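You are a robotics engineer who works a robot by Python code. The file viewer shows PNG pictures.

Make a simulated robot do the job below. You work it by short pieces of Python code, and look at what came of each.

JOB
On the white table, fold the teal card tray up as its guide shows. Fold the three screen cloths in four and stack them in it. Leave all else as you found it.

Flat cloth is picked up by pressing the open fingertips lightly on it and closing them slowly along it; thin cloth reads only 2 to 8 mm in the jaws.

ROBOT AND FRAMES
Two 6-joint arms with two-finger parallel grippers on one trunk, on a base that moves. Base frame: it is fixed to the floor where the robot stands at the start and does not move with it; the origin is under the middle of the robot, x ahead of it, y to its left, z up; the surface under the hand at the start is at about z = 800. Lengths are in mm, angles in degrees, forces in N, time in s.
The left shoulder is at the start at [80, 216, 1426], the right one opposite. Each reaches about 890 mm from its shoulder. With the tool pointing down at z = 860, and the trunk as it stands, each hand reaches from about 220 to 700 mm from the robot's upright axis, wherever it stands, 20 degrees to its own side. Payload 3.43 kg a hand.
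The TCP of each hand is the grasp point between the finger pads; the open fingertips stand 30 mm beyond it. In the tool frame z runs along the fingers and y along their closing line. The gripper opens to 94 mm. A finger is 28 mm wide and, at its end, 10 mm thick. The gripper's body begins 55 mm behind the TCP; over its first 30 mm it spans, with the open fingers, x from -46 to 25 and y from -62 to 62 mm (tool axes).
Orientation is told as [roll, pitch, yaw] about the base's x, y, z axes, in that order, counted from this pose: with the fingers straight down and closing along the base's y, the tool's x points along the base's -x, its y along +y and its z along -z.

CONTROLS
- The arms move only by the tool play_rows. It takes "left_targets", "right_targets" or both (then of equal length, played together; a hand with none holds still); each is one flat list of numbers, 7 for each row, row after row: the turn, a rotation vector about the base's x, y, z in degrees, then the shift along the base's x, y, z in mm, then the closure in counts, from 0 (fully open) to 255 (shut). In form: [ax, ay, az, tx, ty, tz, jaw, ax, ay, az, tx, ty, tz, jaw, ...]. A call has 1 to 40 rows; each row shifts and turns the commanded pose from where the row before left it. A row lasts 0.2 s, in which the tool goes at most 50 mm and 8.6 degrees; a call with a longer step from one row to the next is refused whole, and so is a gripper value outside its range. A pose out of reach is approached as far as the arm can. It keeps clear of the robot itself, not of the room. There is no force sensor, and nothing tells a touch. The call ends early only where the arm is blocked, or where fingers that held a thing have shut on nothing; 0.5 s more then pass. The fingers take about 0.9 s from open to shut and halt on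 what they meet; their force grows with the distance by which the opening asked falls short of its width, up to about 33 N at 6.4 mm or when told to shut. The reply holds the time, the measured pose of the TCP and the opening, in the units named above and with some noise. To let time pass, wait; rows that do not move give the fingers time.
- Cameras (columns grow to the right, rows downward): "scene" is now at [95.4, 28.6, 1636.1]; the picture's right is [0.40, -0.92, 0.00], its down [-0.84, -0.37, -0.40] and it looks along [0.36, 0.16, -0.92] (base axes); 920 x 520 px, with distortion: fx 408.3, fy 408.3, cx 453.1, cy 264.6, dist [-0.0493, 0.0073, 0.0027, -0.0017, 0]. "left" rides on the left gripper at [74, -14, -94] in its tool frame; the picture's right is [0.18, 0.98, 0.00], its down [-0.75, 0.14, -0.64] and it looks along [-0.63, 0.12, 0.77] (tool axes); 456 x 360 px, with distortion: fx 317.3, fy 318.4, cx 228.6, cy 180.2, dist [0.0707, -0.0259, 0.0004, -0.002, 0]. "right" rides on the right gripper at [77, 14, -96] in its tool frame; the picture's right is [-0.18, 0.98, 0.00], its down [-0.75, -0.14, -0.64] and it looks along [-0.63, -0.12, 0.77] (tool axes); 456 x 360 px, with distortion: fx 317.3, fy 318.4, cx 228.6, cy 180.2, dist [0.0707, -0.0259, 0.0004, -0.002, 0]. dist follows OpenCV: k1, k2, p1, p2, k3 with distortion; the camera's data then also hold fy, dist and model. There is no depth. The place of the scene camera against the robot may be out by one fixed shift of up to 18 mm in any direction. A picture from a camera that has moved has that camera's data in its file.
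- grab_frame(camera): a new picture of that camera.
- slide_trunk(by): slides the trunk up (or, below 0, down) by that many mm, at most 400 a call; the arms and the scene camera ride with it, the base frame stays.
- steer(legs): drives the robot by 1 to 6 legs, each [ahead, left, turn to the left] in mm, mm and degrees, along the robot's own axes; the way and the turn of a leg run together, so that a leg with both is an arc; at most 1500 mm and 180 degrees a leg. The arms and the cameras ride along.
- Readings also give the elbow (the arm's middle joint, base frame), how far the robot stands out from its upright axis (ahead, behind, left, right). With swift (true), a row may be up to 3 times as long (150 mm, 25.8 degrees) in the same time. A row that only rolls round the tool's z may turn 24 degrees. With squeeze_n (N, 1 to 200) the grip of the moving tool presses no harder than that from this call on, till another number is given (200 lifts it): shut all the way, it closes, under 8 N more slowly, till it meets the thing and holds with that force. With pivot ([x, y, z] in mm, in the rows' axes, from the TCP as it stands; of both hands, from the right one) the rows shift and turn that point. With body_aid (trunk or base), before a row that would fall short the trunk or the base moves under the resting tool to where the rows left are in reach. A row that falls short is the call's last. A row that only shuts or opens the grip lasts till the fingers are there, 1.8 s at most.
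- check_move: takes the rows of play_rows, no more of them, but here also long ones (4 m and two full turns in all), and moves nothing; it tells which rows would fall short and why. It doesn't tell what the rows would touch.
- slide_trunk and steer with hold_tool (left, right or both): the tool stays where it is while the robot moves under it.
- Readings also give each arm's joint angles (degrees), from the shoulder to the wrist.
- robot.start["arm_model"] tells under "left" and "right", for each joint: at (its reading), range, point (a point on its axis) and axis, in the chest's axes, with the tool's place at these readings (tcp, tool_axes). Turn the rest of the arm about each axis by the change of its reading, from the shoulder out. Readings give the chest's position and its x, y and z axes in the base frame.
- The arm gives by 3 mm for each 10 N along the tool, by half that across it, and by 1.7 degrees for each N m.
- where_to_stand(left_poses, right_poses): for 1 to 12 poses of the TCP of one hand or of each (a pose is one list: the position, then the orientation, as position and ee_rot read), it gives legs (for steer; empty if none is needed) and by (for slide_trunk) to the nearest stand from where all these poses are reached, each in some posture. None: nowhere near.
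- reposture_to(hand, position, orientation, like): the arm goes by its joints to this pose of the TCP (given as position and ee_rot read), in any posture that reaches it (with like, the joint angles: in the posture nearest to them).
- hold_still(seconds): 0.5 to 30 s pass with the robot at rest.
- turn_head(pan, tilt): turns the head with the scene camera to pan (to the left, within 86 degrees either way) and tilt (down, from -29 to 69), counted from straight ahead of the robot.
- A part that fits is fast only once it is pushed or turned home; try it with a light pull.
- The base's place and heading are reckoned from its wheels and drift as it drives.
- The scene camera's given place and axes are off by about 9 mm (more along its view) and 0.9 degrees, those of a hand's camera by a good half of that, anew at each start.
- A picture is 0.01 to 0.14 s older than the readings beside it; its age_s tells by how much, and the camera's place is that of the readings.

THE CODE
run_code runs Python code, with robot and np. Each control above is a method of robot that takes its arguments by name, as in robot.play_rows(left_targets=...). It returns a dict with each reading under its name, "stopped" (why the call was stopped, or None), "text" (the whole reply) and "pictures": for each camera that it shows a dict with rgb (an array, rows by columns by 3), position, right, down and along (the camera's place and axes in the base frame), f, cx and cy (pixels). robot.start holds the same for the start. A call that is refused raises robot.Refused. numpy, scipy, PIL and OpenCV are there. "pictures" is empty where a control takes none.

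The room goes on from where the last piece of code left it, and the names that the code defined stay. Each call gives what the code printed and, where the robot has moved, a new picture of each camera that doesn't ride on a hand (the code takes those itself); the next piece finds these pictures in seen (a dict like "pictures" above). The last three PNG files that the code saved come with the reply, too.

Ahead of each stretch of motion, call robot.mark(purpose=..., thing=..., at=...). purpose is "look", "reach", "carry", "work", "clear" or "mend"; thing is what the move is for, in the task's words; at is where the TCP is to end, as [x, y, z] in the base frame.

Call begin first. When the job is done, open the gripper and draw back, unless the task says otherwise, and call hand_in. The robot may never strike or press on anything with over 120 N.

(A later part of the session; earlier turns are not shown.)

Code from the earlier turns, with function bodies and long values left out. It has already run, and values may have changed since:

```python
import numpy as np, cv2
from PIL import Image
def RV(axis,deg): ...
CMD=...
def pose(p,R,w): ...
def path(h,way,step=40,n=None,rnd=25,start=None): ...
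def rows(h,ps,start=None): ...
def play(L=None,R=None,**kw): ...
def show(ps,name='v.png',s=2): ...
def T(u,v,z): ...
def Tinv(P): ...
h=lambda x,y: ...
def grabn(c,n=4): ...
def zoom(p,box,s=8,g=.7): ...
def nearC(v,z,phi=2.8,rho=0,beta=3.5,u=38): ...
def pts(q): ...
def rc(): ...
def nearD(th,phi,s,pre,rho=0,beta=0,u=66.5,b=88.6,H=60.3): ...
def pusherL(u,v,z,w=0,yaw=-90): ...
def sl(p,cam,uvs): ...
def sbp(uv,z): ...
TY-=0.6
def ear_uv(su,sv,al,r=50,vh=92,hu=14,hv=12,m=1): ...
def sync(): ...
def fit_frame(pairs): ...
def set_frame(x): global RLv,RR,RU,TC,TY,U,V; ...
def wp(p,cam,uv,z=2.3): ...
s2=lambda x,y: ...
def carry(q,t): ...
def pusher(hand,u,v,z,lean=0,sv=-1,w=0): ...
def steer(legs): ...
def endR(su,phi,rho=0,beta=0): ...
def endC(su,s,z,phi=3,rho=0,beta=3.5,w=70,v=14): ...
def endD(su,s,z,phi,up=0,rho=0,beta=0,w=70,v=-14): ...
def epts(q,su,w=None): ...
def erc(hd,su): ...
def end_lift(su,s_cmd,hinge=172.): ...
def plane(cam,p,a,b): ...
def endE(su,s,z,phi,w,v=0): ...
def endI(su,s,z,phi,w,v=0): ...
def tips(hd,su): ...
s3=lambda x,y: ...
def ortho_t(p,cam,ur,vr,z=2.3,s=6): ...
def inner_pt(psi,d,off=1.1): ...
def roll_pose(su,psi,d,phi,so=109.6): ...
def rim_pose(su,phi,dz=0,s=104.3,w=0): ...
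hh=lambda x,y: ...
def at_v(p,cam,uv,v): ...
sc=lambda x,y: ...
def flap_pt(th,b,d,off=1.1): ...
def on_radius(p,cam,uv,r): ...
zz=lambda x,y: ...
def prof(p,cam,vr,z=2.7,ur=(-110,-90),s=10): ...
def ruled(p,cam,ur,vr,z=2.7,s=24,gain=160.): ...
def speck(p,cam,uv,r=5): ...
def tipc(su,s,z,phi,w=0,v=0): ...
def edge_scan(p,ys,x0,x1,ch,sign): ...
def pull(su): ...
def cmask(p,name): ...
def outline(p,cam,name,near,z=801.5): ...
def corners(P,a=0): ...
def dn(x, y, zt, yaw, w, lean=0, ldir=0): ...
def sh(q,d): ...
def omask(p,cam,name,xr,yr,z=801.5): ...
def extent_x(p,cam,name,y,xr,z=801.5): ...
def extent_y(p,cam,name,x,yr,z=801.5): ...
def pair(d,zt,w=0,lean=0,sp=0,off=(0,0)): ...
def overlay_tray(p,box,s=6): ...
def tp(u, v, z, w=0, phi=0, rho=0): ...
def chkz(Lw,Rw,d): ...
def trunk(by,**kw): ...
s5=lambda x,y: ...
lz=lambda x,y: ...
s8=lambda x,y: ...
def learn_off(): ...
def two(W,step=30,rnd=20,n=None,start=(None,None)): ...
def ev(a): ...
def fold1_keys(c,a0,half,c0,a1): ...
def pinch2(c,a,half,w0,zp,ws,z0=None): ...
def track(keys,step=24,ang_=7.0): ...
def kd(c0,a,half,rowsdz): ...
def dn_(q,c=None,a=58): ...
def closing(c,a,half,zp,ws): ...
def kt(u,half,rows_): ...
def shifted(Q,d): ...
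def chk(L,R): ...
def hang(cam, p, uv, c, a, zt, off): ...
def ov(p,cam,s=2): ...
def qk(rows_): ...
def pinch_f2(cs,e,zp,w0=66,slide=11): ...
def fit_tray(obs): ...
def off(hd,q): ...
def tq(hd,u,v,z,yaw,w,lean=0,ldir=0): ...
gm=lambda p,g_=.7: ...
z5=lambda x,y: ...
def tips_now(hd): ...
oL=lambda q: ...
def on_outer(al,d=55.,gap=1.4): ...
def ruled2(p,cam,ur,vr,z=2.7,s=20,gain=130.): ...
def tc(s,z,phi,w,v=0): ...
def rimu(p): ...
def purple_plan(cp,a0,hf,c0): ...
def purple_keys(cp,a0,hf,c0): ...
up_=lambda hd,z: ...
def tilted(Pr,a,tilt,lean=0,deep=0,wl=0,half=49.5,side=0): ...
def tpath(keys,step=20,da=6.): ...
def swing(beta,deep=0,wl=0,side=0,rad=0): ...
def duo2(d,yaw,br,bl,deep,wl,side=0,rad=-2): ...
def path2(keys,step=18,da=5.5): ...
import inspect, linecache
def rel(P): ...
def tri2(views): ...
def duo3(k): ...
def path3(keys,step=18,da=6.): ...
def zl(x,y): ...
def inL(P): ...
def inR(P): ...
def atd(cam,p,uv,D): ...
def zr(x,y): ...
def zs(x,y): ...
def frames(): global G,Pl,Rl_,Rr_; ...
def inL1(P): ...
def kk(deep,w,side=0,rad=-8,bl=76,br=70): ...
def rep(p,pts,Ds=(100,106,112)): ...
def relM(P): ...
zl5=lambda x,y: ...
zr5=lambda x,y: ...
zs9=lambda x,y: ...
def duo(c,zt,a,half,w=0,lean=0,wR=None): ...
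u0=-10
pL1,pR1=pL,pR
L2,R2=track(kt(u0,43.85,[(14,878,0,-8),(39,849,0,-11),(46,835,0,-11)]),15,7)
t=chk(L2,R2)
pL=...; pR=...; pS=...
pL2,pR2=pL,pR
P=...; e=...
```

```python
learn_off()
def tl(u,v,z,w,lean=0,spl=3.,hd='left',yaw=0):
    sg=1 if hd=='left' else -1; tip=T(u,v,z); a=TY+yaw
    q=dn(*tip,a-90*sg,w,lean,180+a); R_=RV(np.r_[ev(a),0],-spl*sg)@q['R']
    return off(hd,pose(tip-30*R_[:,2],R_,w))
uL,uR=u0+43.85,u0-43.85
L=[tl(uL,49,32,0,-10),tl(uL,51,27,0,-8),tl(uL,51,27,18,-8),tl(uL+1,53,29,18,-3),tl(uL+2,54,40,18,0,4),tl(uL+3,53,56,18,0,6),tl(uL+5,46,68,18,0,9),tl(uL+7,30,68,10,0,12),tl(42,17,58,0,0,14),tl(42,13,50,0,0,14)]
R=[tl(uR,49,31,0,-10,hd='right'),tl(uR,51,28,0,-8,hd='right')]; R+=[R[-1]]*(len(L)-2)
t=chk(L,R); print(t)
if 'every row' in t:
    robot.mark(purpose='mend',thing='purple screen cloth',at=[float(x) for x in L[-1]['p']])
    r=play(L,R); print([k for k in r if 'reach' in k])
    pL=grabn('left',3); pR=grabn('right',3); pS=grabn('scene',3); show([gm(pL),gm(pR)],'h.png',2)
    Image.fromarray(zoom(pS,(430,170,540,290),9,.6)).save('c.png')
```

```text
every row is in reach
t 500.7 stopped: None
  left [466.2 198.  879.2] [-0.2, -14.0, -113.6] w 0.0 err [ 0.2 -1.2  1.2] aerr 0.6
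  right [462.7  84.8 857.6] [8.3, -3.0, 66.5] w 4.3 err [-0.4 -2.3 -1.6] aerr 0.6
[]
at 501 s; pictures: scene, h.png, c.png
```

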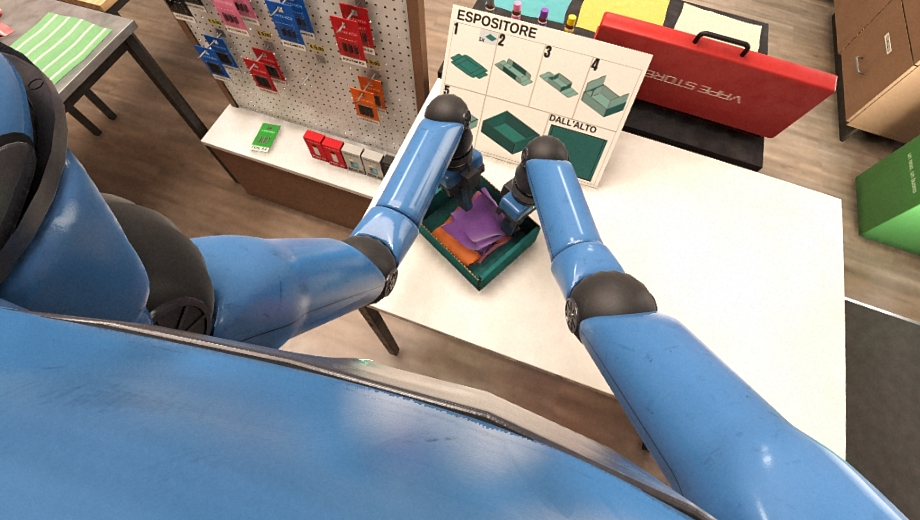

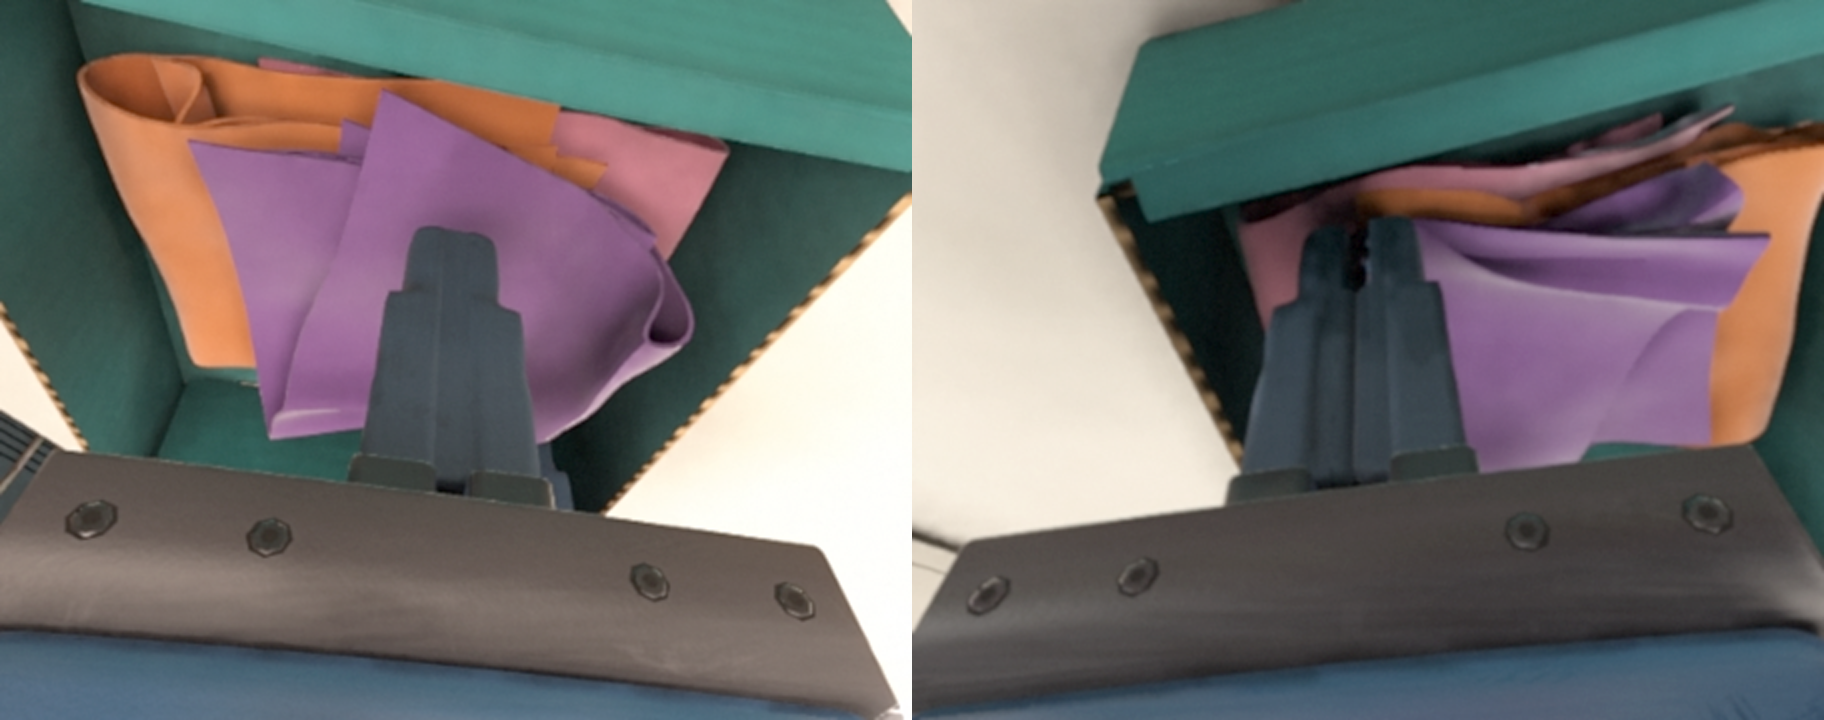

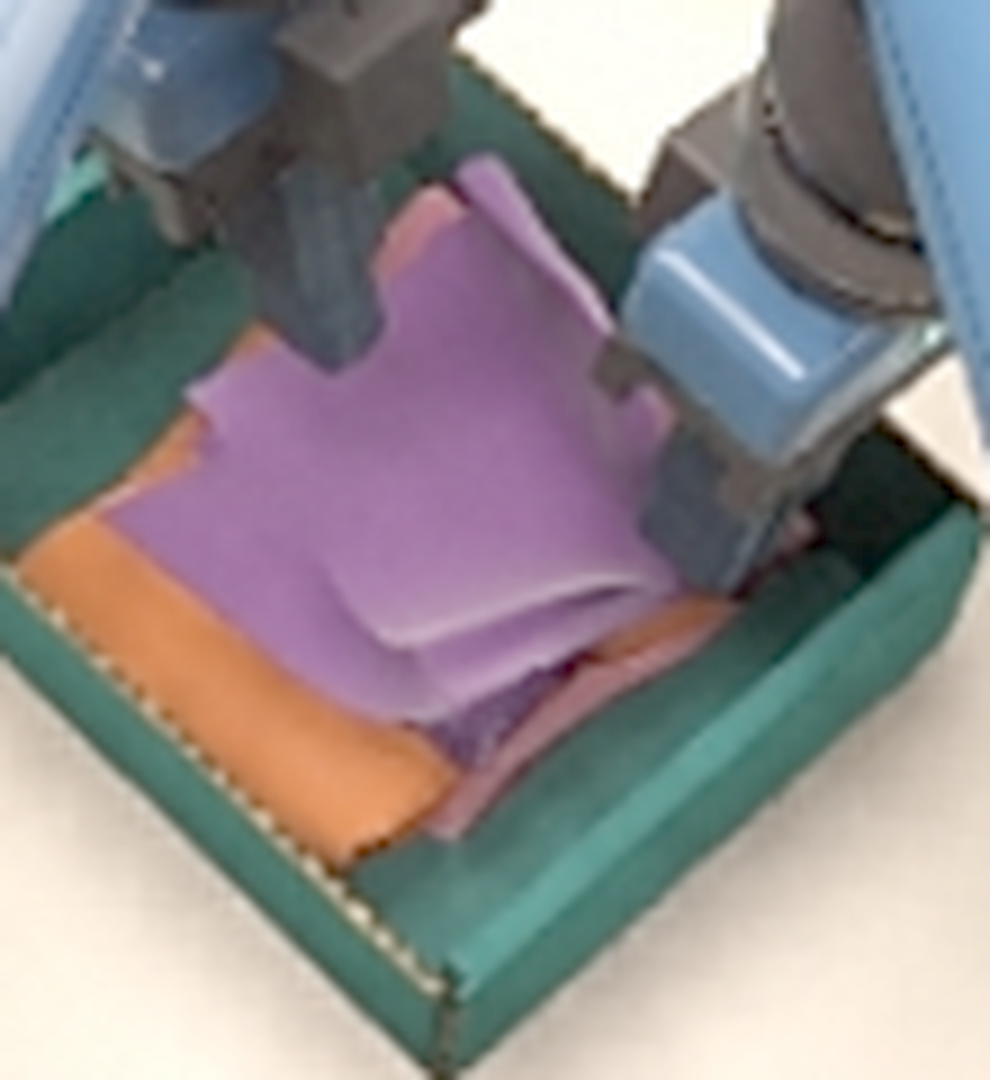

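```python
pL3,pR3,pS3=pL,pR,pS
zs9=lambda x,y:(430+x/9-.5,170+y/9-.5)
for nm,v in dict(top=[('left',pL,h(383,89)),('scene',pS,zs9(186,388))],inner=[('left',pL,h(188,140)),('right',pR,hh(1710,443))],inner_s=[('left',pL,h(188,140)),('scene',pS,zs9(102,512))],
   peep=[('left',pL,h(343,119)),('left',pL2,h(232,84))],apex=[('left',pL,h(668,347)),('scene',pS,zs9(475,160))],fold=[('left',pL,h(271,438)),('right',pR,hh(1769,235))]).items():
    P,e=tri2(v); print(nm,Tinv(P).round(),round(e,1))
Image.fromarray(zoom(pL,(80,30,360,230),5,.6)).save('a.png')
print(tips_now('left') if 0 else '')
```

```text
top [67. -9. 19.] 0.5
inner [ 49. -52.  29.] 0.4
inner_s [ 50. -52.  30.] 0.3
peep [ 56. -17.  17.] 0.7
apex [46. 67. 67.] 0.3
fold [-55. -33.  51.] 0.5
at 501 s; pictures: a.png
```

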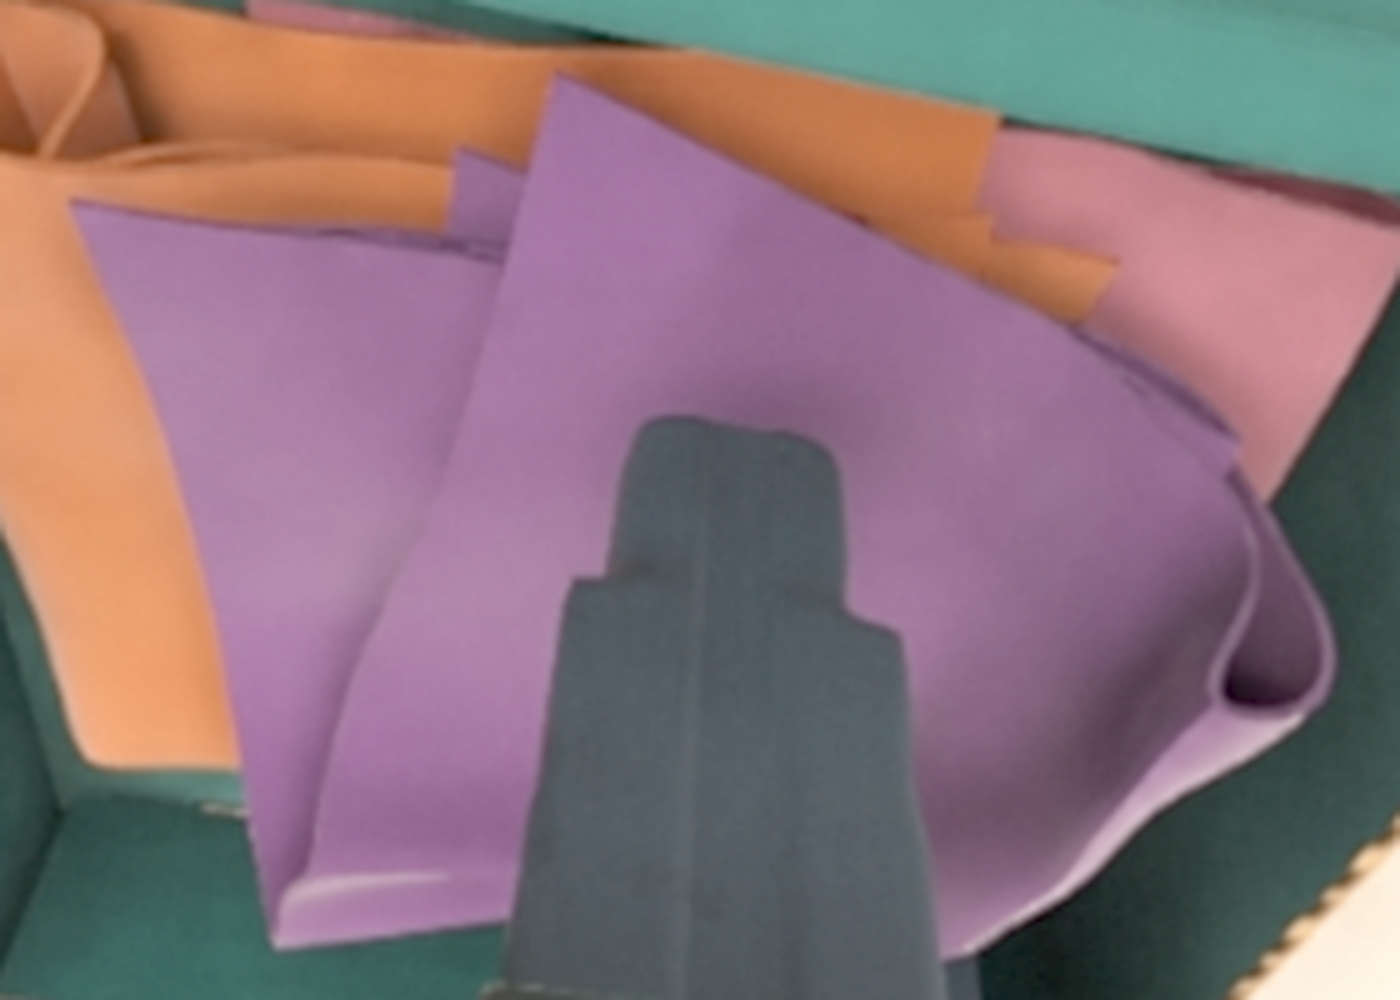

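```python
learn_off()
Cc=np.array([-66.,70.]); P0=np.array([37.,9.])
def arc(deg): 
    a=np.radians(-deg); d=P0-Cc; return Cc+np.array([d[0]*np.cos(a)-d[1]*np.sin(a),d[0]*np.sin(a)+d[1]*np.cos(a)])
def ls(deg,z,spl=14): return tl(*arc(deg),z,0,0,spl,yaw=-deg*.6)
L=[tl(40,11,40,0,0,14),tl(38,10,27,0,0,14),ls(0,20.5),ls(0,19.5),ls(2,19.5),ls(5,19.5),ls(8,19.5)]
t=robot.check_move(left_targets=rows('left',L+[ls(14,20,17),ls(20,21,20)]))['text']; print(t[:200],arc(8),arc(20))
if 'every row' in t:
    robot.mark(purpose='mend',thing='purple screen cloth',at=[float(x) for x in L[-1]['p']])
    r=play(L,None); print(tips_now('left'))
    pL=grabn('left',3); pR=grabn('right',3); pS=grabn('scene',3); show([gm(pL),gm(pR)],'h.png',2)
    Image.fromarray(zoom(pS,(430,170,540,290),9,.6)).save('c.png')
```

```text
every row is in reach [27.50805192 -4.74118159] [  9.9251112  -22.54932463]
t 502.5 stopped: None
  left [443.4 191.7 848.6] [0.1, -13.7, -118.6] w 0.0 err [-0.5 -1.   1.2] aerr 0.6
  right [462.6  84.8 857.8] [8.3, -3.0, 66.5] w 4.3 err [-0.5 -2.3 -1.4] aerr 0.6
([[27.6, -5.5, 19.5], [27.6, -5.5, 19.5]], 0.0)
at 503 s; pictures: scene, h.png, c.png
```

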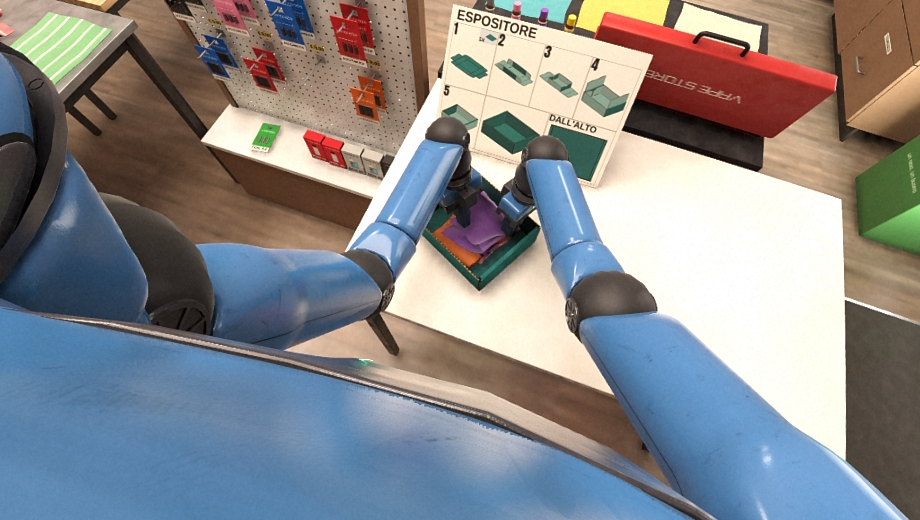

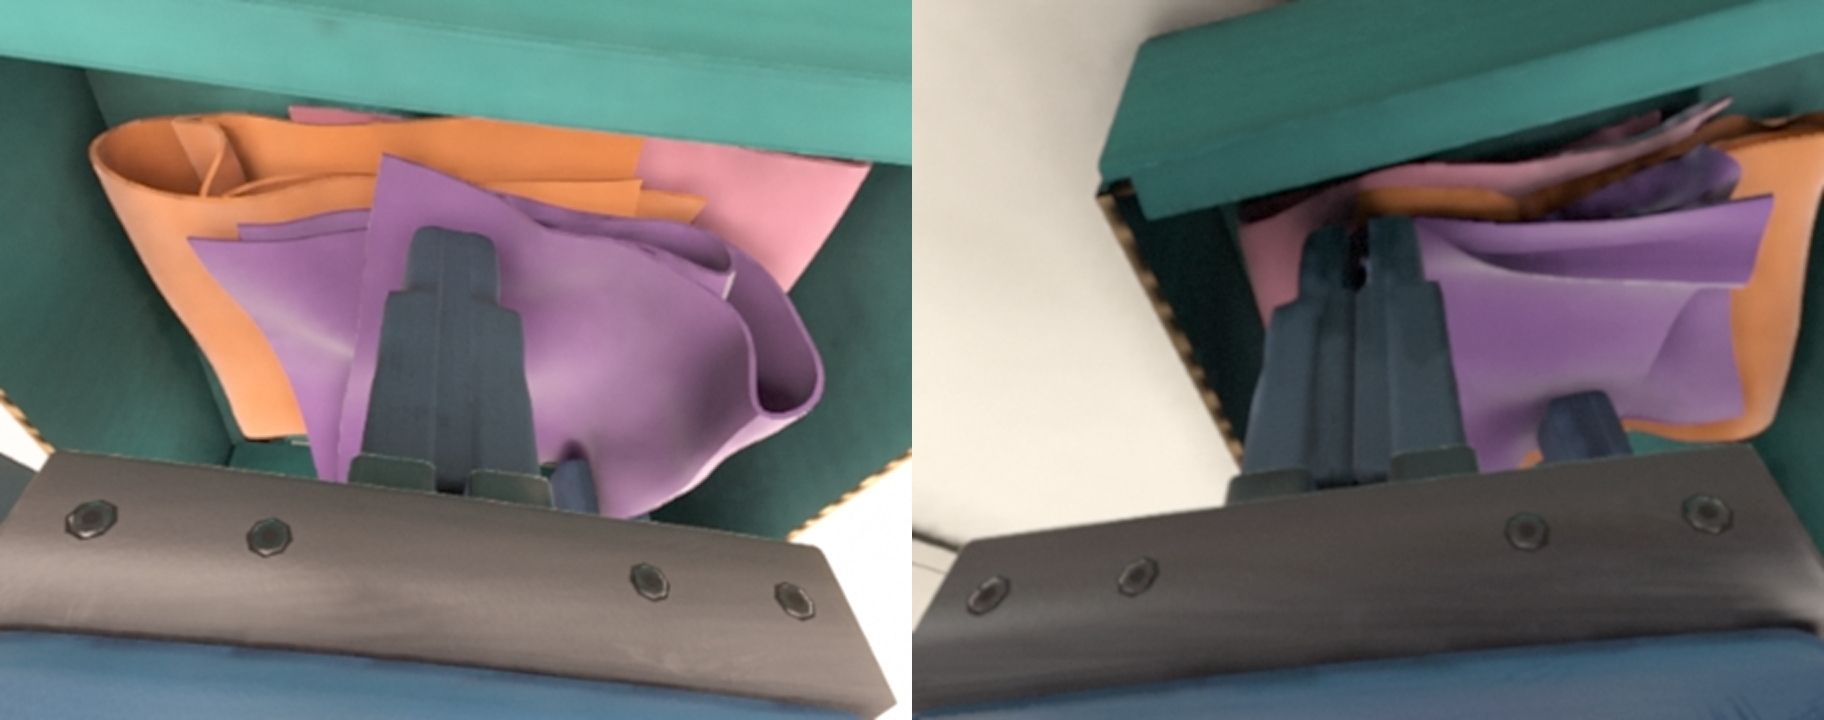

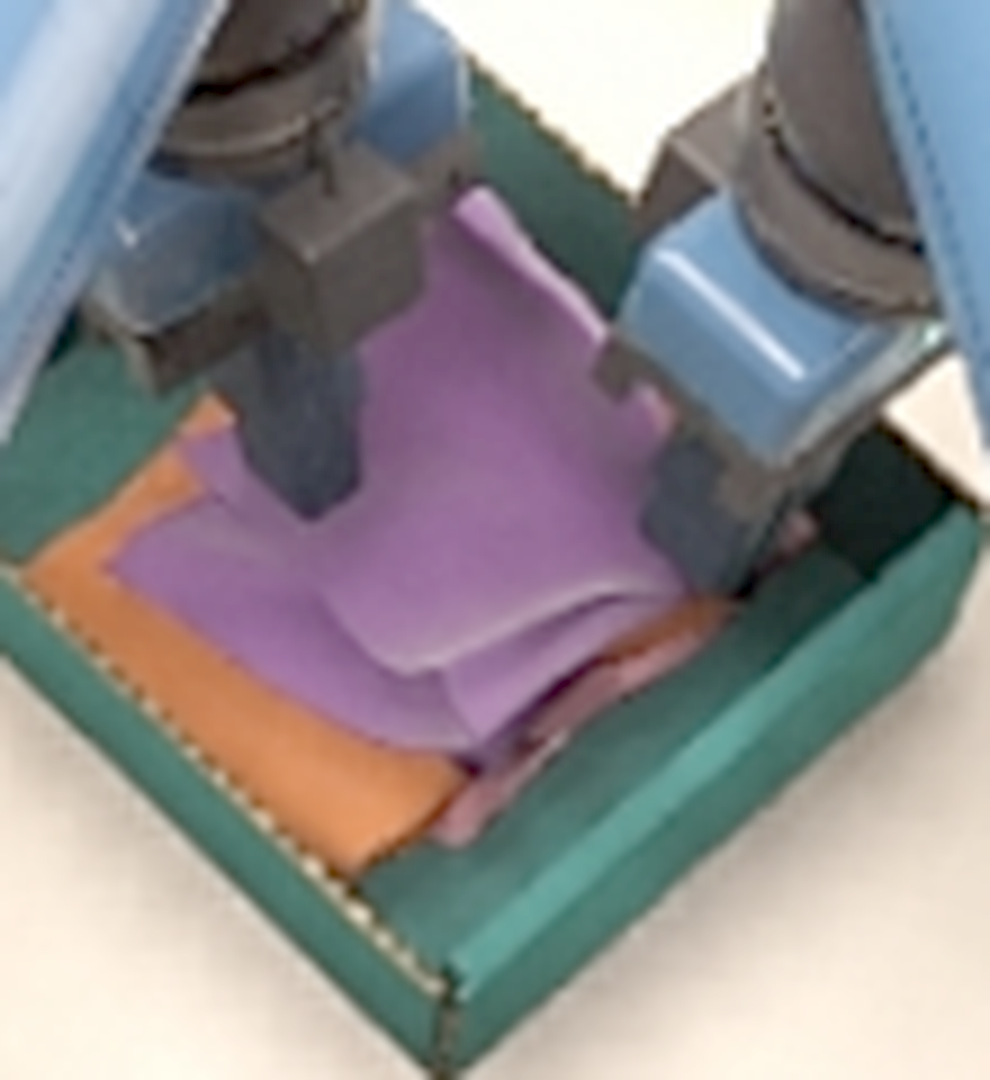

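```python
pL4,pR4,pS4=pL,pR,pS
for nm,v in dict(top=[('left',pL,h(383,154)),('scene',pS,zs9(176,446))],inner=[('left',pL,h(188,238)),('right',pR,hh(1744,416))],inner_s=[('left',pL,h(188,238)),('scene',pS,zs9(108,570))],
   apex=[('left',pL,h(782,415)),('scene',pS,zs9(472,197))]).items():
    P,e=tri2(v); print(nm,Tinv(P).round(),round(e,1))
for nm,uv,z in (('farI',(238,224),25),('innerApex',(732,275),25),('innerApex',(732,275),32),('or2',(641,181),14),('or3',(706,198),6),('pinkN',(289,106),4),('orRidge',(90,150),20),('orInner',(224,125),10)): print(nm,Tinv(wp(pL,'left',h(*uv),z)).round())
print('before orRidge',Tinv(wp(pL3,'left',h(79,75),20)).round(),Tinv(wp(pL3,'left',h(203,70),10)).round())
Image.fromarray(zoom(pL,(40,45,420,265),4,.6)).save('a.png')
```

```text
top [ 57. -22.  17.] 0.2
inner [ 38. -62.  29.] 0.3
inner_s [ 38. -62.  29.] 0.1
apex [41. 61. 62.] 0.3
farI [ 40. -52.  25.]
innerApex [41. 59. 25.]
innerApex [48. 54. 32.]
or2 [55. 34. 14.]
or3 [47. 54.  6.]
pinkN [ 57. -43.   4.]
orRidge [ 51. -81.  20.]
orInner [ 54. -56.  10.]
before orRidge [ 54. -79.  20.] [ 56. -53.  10.]
at 503 s; pictures: a.png
```

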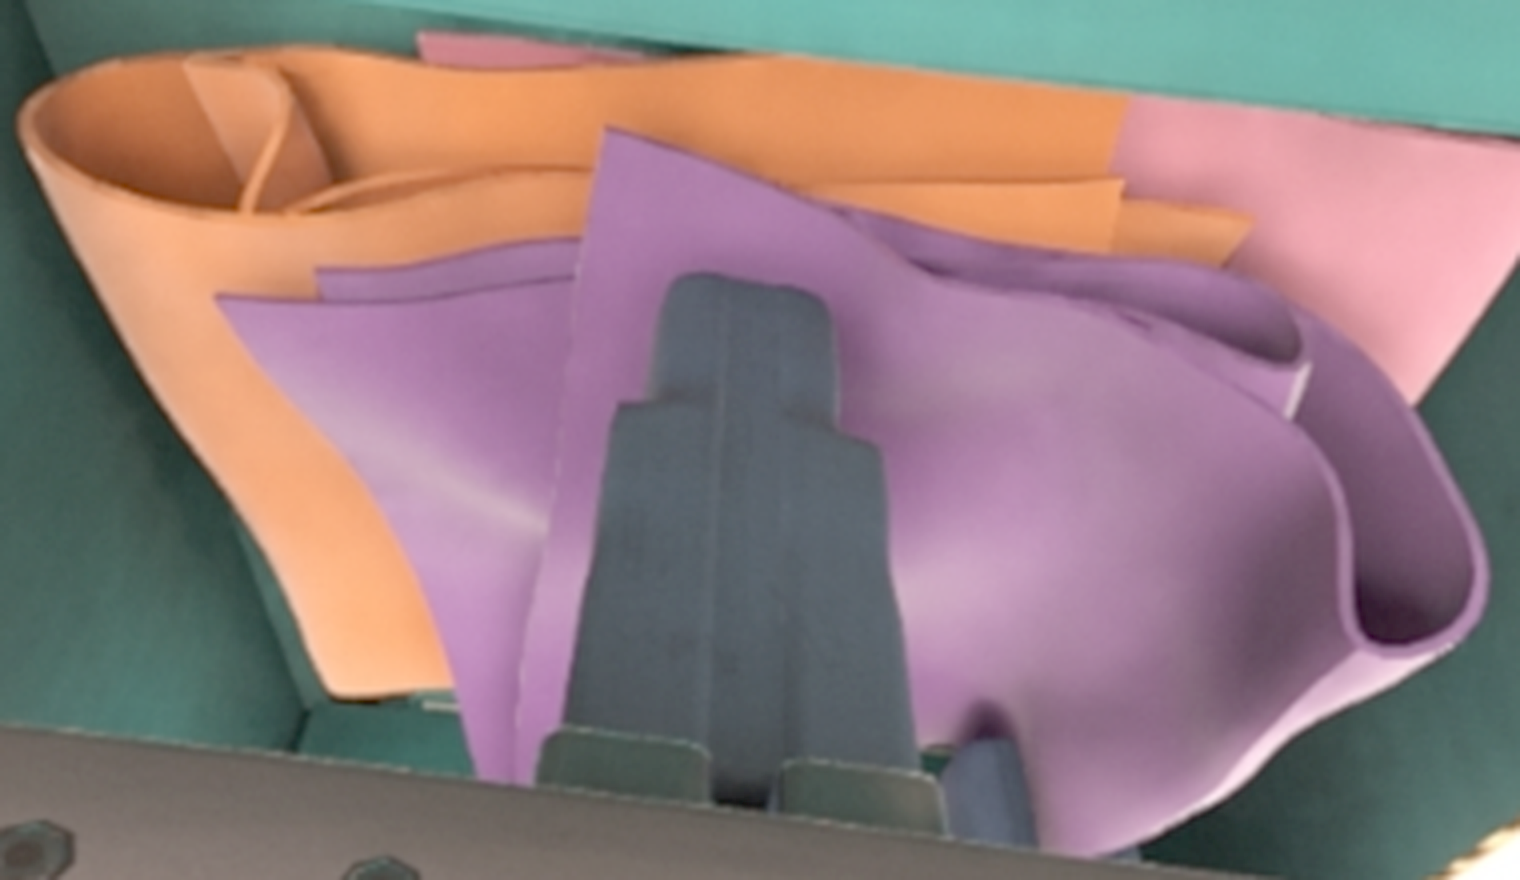

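```python
L=[ls(6,19.5),ls(2.5,19.3),ls(-1,19),ls(-4,18.8),ls(-6,18.7)]
robot.mark(purpose='mend',thing='purple screen cloth',at=[float(x) for x in L[-1]['p']])
r=play(L,None); print(tips_now('left'))
pL=grabn('left',3); pR=grabn('right',3); pS=grabn('scene',3); show([gm(pL),gm(pR)],'h.png',2)
Image.fromarray(zoom(pS,(430,170,540,290),9,.6)).save('c.png')
```

```text
t 503.9 stopped: None
  left [472.  196.1 847.5] [-0.2, -13.9, -110.2] w 0.0 err [ 0.2 -1.1  0.9] aerr 0.6
  right [462.8  85.1 857.9] [8.3, -3.0, 66.5] w 4.3 err [-0.3 -2.  -1.3] aerr 0.6
([[43.0, 19.8, 18.4], [43.0, 19.8, 18.4]], 0.0)
at 504 s; pictures: scene, h.png, c.png
```

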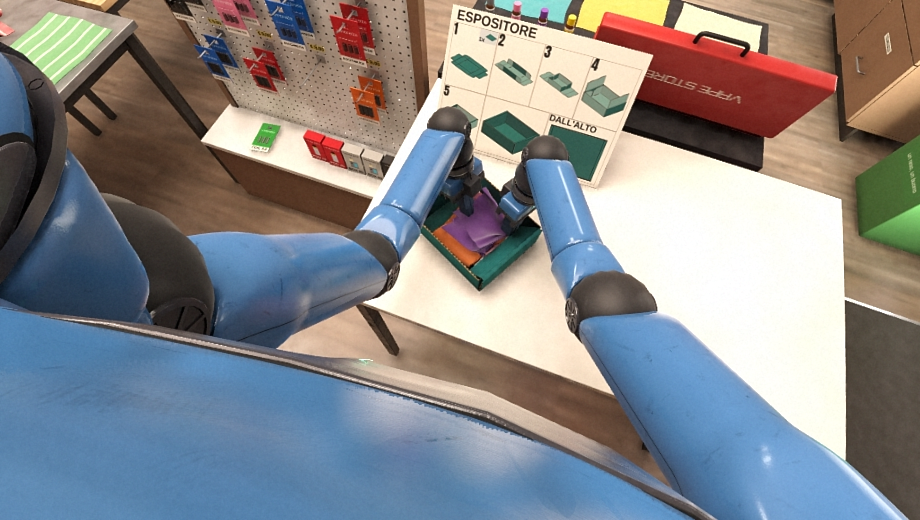

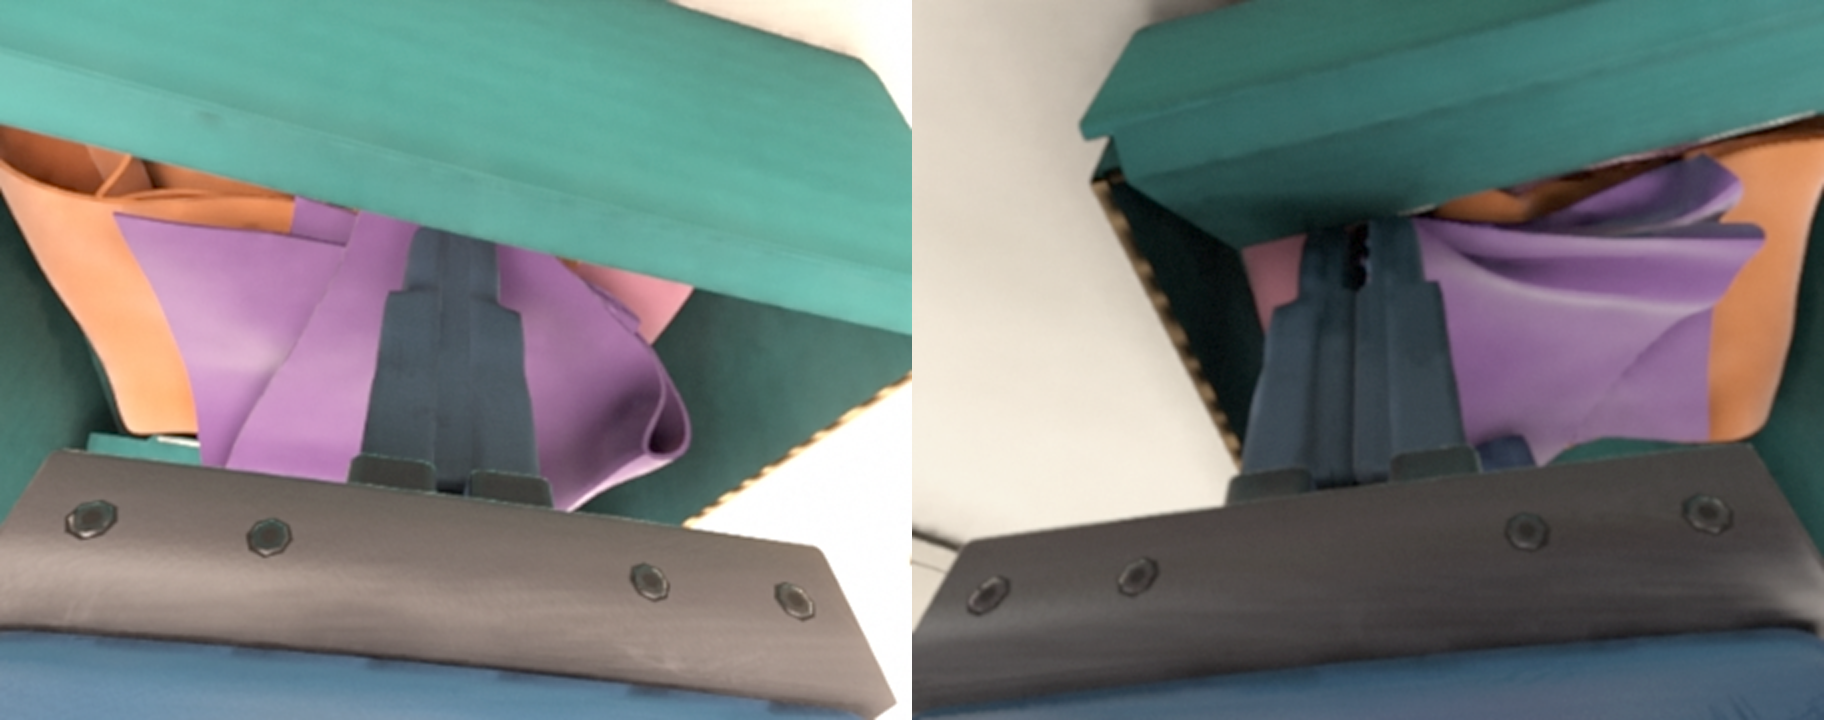

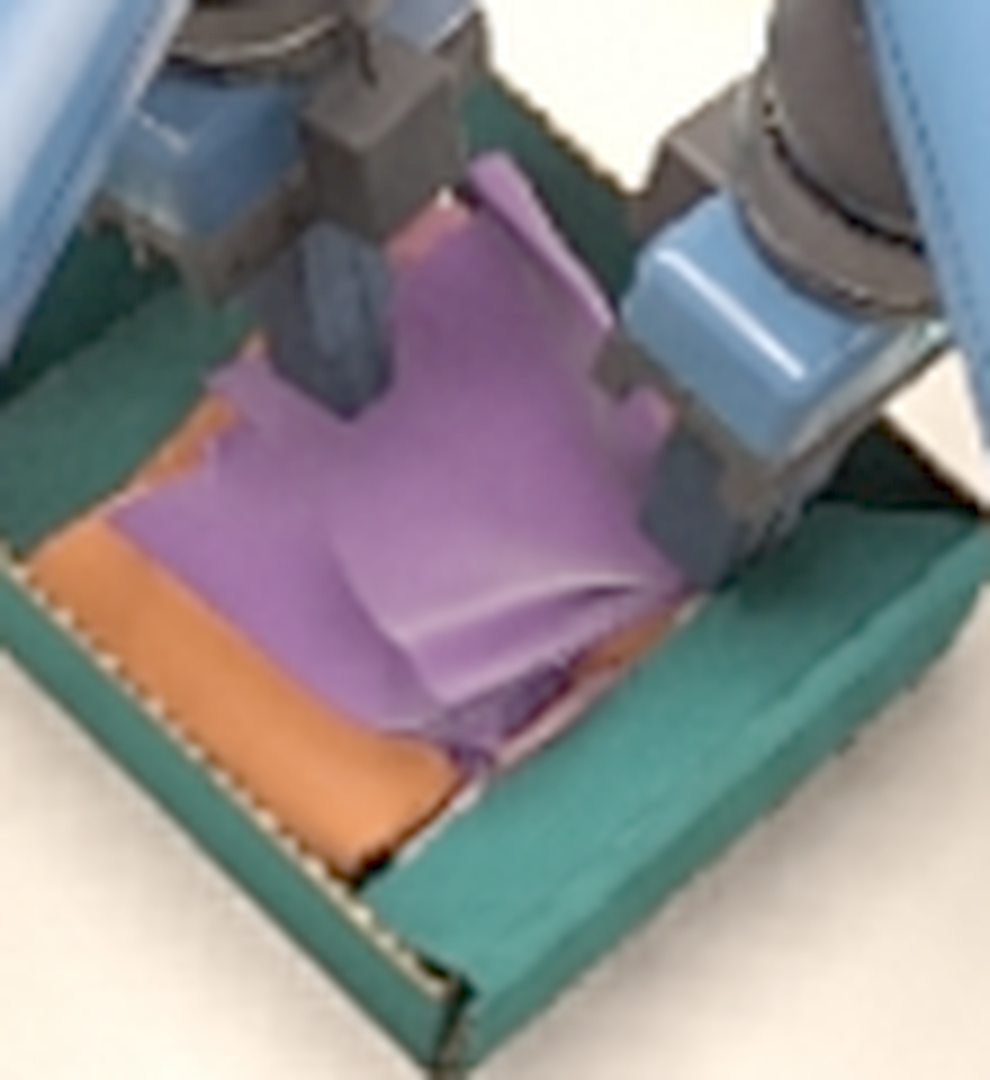

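```python
pL5,pR5,pS5=pL,pR,pS
for nm,v in dict(inner=[('left',pL,h(113,212)),('right',pR,hh(1709,441))],inner_s=[('left',pL,h(113,212)),('scene',pS,zs9(106,517))],
   apex=[('left',pL,h(668,458)),('scene',pS,zs9(487,158))]).items():
    P,e=tri2(v); print(nm,Tinv(P).round(),round(e,1))
print('top',Tinv(wp(pS,'scene',zs9(207,378),18)).round(),'peep',Tinv(wp(pS,'scene',zs9(205,445),16)).round(),Tinv(wp(pL,'left',h(294,197),16)).round())
print('top edge',[Tinv(wp(pL,'left',h(*q),z)).round().tolist() for q,z in (((347,243),19),((320,300),20),((270,380),24))])
print('inner edge',[Tinv(wp(pL,'left',h(*q),z)).round().tolist() for q,z in (((292,233),19),((200,222),23))])
Image.fromarray(np.hstack([ov(pL,'left'),ov(pR,'right')])).save('h.png')
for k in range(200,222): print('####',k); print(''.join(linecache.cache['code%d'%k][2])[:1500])
```

```text
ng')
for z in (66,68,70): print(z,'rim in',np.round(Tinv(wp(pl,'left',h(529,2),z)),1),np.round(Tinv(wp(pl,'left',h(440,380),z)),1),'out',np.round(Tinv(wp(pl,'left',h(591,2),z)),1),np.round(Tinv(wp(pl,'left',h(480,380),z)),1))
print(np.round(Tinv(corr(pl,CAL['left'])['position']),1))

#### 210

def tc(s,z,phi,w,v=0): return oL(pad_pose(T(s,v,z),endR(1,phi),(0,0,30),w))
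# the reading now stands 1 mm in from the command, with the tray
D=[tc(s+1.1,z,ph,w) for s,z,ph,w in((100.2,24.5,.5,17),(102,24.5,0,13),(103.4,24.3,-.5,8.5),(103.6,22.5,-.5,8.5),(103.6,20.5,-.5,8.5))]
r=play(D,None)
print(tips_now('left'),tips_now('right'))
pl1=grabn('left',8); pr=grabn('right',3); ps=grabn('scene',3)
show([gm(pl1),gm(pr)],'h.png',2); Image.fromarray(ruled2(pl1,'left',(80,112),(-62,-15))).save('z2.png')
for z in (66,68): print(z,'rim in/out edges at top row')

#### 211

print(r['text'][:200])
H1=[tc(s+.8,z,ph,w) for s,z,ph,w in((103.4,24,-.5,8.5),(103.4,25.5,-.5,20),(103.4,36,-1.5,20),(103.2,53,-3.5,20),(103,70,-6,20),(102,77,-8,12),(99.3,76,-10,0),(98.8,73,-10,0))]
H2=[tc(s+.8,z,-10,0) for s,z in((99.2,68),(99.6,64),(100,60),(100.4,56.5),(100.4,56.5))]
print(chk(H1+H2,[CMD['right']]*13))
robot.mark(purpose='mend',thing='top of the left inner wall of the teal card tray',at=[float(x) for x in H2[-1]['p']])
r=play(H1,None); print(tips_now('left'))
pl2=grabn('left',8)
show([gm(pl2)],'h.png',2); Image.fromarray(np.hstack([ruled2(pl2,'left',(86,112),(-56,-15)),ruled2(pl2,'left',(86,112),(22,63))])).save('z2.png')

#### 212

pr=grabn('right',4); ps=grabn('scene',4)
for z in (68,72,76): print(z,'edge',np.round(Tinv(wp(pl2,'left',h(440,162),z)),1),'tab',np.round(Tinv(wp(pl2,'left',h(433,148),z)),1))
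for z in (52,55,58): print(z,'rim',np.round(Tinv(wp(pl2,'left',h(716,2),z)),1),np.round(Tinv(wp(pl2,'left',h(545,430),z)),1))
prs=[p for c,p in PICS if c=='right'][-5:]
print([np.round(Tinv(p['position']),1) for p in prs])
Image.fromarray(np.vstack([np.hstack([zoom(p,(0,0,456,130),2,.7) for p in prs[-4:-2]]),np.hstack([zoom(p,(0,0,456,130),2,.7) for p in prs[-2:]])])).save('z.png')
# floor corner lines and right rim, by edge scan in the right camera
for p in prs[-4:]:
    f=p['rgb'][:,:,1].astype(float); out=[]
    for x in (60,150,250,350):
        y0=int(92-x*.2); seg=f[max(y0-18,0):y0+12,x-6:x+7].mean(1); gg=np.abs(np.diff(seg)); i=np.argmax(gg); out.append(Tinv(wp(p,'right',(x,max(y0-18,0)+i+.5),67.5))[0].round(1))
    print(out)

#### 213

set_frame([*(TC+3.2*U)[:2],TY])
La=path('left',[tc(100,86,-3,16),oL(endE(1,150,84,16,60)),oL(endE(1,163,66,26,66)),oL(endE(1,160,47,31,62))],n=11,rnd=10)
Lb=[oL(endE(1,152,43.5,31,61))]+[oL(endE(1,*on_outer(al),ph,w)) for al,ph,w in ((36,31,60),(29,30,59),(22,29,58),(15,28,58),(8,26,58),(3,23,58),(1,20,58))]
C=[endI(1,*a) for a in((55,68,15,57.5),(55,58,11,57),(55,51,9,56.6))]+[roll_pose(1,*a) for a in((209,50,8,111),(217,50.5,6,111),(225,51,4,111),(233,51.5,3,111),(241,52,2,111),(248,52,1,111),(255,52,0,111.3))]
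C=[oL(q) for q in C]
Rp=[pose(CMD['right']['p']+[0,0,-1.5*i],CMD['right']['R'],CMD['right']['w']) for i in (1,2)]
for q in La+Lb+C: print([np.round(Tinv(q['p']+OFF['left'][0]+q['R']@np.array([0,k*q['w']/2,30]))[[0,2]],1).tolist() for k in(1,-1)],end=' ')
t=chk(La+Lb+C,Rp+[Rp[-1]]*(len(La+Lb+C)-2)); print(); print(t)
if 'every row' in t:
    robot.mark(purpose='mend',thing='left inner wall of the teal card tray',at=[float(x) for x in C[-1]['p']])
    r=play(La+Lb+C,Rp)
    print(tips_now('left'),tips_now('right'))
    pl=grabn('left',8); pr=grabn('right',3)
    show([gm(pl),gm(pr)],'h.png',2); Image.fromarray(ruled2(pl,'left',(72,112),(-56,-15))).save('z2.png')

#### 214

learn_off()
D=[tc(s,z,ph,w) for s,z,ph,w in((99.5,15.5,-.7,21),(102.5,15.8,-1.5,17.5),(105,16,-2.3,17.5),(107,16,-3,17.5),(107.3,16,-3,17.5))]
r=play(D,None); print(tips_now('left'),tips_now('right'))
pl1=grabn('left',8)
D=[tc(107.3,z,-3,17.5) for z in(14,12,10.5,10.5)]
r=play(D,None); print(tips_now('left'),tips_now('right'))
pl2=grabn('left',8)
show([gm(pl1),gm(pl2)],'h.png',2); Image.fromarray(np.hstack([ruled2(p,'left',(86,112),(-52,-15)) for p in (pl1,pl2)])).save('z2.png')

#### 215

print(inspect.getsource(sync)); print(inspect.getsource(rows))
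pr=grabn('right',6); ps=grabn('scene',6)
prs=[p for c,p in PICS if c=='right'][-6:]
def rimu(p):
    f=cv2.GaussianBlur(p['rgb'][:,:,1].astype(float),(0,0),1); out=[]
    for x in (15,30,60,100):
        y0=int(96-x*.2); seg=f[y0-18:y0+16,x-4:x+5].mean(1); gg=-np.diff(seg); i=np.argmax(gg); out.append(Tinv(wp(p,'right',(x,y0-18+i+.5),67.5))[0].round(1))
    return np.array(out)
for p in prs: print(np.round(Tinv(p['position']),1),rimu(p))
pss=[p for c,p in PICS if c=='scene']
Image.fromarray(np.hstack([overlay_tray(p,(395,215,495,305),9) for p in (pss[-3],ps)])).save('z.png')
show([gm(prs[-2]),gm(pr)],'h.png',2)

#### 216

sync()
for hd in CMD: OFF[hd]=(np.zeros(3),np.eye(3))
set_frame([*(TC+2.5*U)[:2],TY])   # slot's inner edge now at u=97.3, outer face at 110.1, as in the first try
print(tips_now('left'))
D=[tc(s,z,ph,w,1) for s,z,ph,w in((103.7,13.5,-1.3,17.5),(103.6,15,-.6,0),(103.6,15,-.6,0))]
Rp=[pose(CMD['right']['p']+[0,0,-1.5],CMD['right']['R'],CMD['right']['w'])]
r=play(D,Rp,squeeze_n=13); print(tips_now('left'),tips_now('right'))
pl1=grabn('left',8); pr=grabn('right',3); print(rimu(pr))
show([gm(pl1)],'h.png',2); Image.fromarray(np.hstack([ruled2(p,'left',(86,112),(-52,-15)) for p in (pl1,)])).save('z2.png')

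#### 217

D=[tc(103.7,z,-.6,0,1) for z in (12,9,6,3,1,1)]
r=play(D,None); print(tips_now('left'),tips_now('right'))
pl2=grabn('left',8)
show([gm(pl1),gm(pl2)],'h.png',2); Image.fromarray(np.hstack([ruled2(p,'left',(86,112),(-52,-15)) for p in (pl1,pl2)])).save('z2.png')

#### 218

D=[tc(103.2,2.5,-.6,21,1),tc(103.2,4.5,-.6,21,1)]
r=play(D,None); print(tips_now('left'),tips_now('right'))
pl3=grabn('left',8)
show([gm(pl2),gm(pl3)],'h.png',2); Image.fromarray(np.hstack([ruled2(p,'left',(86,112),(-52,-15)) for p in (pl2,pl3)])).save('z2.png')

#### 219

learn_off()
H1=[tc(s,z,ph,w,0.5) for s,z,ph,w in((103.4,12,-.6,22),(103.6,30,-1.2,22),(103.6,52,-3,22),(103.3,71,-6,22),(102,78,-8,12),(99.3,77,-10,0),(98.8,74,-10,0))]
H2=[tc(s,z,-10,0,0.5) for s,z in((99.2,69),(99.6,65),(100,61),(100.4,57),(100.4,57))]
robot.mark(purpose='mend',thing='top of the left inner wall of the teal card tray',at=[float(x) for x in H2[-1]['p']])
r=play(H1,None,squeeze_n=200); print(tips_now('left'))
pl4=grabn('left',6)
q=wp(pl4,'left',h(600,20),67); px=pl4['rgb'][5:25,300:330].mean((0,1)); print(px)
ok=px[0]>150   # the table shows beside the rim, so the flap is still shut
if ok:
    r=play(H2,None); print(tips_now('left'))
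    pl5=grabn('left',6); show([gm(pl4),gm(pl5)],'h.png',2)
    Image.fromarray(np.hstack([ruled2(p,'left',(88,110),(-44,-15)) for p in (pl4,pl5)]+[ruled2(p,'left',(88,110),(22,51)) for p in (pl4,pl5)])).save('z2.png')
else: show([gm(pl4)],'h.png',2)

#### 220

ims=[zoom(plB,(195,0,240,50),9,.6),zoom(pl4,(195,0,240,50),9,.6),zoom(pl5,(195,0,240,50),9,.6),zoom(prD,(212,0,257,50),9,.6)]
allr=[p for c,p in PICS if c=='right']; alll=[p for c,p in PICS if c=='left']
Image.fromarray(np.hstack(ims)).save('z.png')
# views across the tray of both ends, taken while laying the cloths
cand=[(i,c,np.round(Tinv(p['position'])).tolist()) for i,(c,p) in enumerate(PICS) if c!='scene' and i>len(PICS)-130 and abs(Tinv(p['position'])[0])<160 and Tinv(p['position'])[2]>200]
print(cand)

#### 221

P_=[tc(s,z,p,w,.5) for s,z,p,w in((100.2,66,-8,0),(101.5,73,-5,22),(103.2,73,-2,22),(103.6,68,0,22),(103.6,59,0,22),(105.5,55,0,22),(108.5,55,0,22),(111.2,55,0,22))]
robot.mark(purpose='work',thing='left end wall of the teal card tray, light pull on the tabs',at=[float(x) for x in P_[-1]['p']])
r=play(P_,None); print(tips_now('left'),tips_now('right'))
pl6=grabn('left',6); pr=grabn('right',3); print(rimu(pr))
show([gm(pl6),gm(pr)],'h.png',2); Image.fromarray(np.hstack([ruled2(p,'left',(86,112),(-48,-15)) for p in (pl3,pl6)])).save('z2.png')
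at 504 s; pictures: h.png
```

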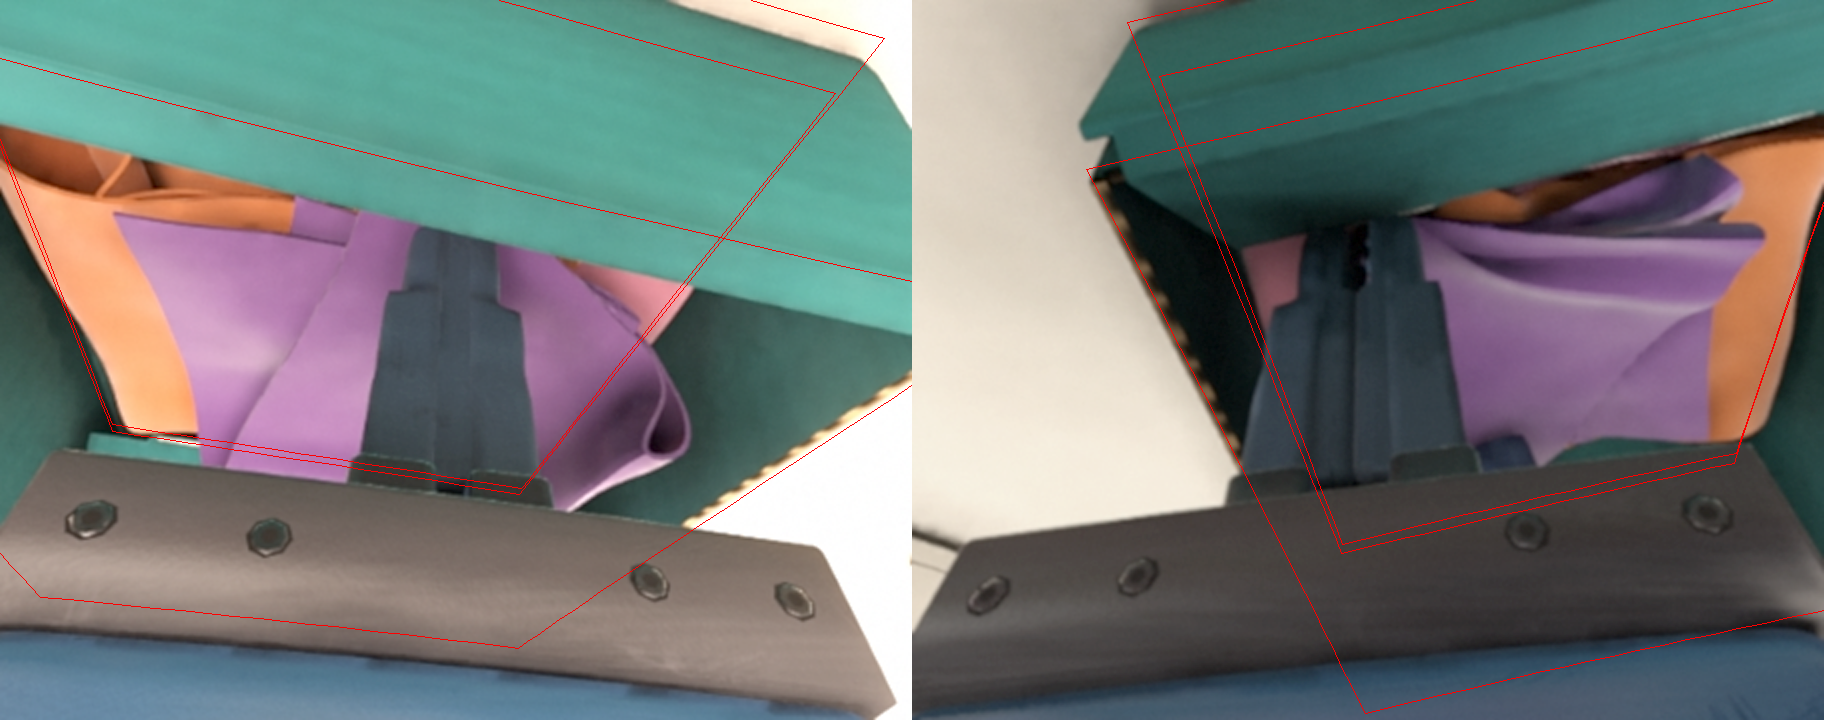

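```python
for nm,v in dict(inner=[('left',pL,h(113,212)),('right',pR,hh(1709,441))],inner_s=[('left',pL,h(113,212)),('scene',pS,zs9(106,517))],
   apex=[('left',pL,h(668,458)),('scene',pS,zs9(487,158))]).items():
    P,e=tri2(v); print(nm,Tinv(P).round(),round(e,1))
print('top',Tinv(wp(pS,'scene',zs9(207,378),18)).round(),'peep',Tinv(wp(pS,'scene',zs9(205,445),16)).round(),Tinv(wp(pL,'left',h(294,197),16)).round())
print('top edge',[Tinv(wp(pL,'left',h(*q),z)).round().tolist() for q,z in (((347,243),19),((320,300),20),((270,380),24))])
print('inner edge',[Tinv(wp(pL,'left',h(*q),z)).round().tolist() for q,z in (((292,233),19),((200,222),23))])
```

```text
inner [ 49. -52.  28.] 0.1
inner_s [ 49. -52.  29.] 0.2
apex [46. 71. 63.] 0.7
top [66. -3. 18.] peep [ 53. -16.  16.] [ 53. -18.  16.]
top edge [[45.0, -5.0, 19.0], [24.0, -10.0, 20.0], [-12.0, -21.0, 24.0]]
inner edge [[45.0, -18.0, 19.0], [46.0, -37.0, 23.0]]
at 504 s; pictures: none, as the robot has not moved
```

```python
cB=np.array([26.,-13.]); dB=np.array([.5,.866])
def lb(s,z,w): return tl(*(cB+s*dB),z,w,0,10,yaw=30)
way=[tl(43,20,34,0,0,14,yaw=3),tl(38,8,44,30,0,13,yaw=14),lb(0,38,46),lb(0,27,46)]
L=path('left',way,step=14,rnd=6)+[lb(0,22,46),lb(0,19,46),lb(0,19,46)]
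Rr=[tl(uR,51,28,14,-7,hd='right')]
R=[CMD['right']]*(len(L)-1)+Rr
t=chk(L+[lb(-13,19,10)],R+Rr); print(t,len(L))
if 'every row' in t:
    robot.mark(purpose='mend',thing='purple screen cloth',at=[float(x) for x in L[-1]['p']])
    r=play(L,R); print(tips_now('left'),tips_now('right'))
    pL=grabn('left',3); pR=grabn('right',3); pS=grabn('scene',3); show([gm(pL),gm(pR)],'h.png',2)
    Image.fromarray(zoom(pS,(430,170,550,295),9,.6)).save('c.png')
```

```text
every row is in reach 17
t 508.0 stopped: None
  left [431.9 192.6 848.9] [-0.2, -10.1, -83.7] w 46.1 err [ 0.2 -0.8  1.5] aerr 0.5
  right [461.8  85.  857.6] [6.8, -3.0, 66.1] w 14.4 err [-0.6 -2.6 -1.7] aerr 0.5
([[37.8, 6.7, 19.3], [14.8, -33.3, 19.4]], 46.1) ([[-54.2, 43.9, 28.7], [-54.1, 58.2, 27.0]], 14.4)
at 508 s; pictures: scene, h.png, c.png
```

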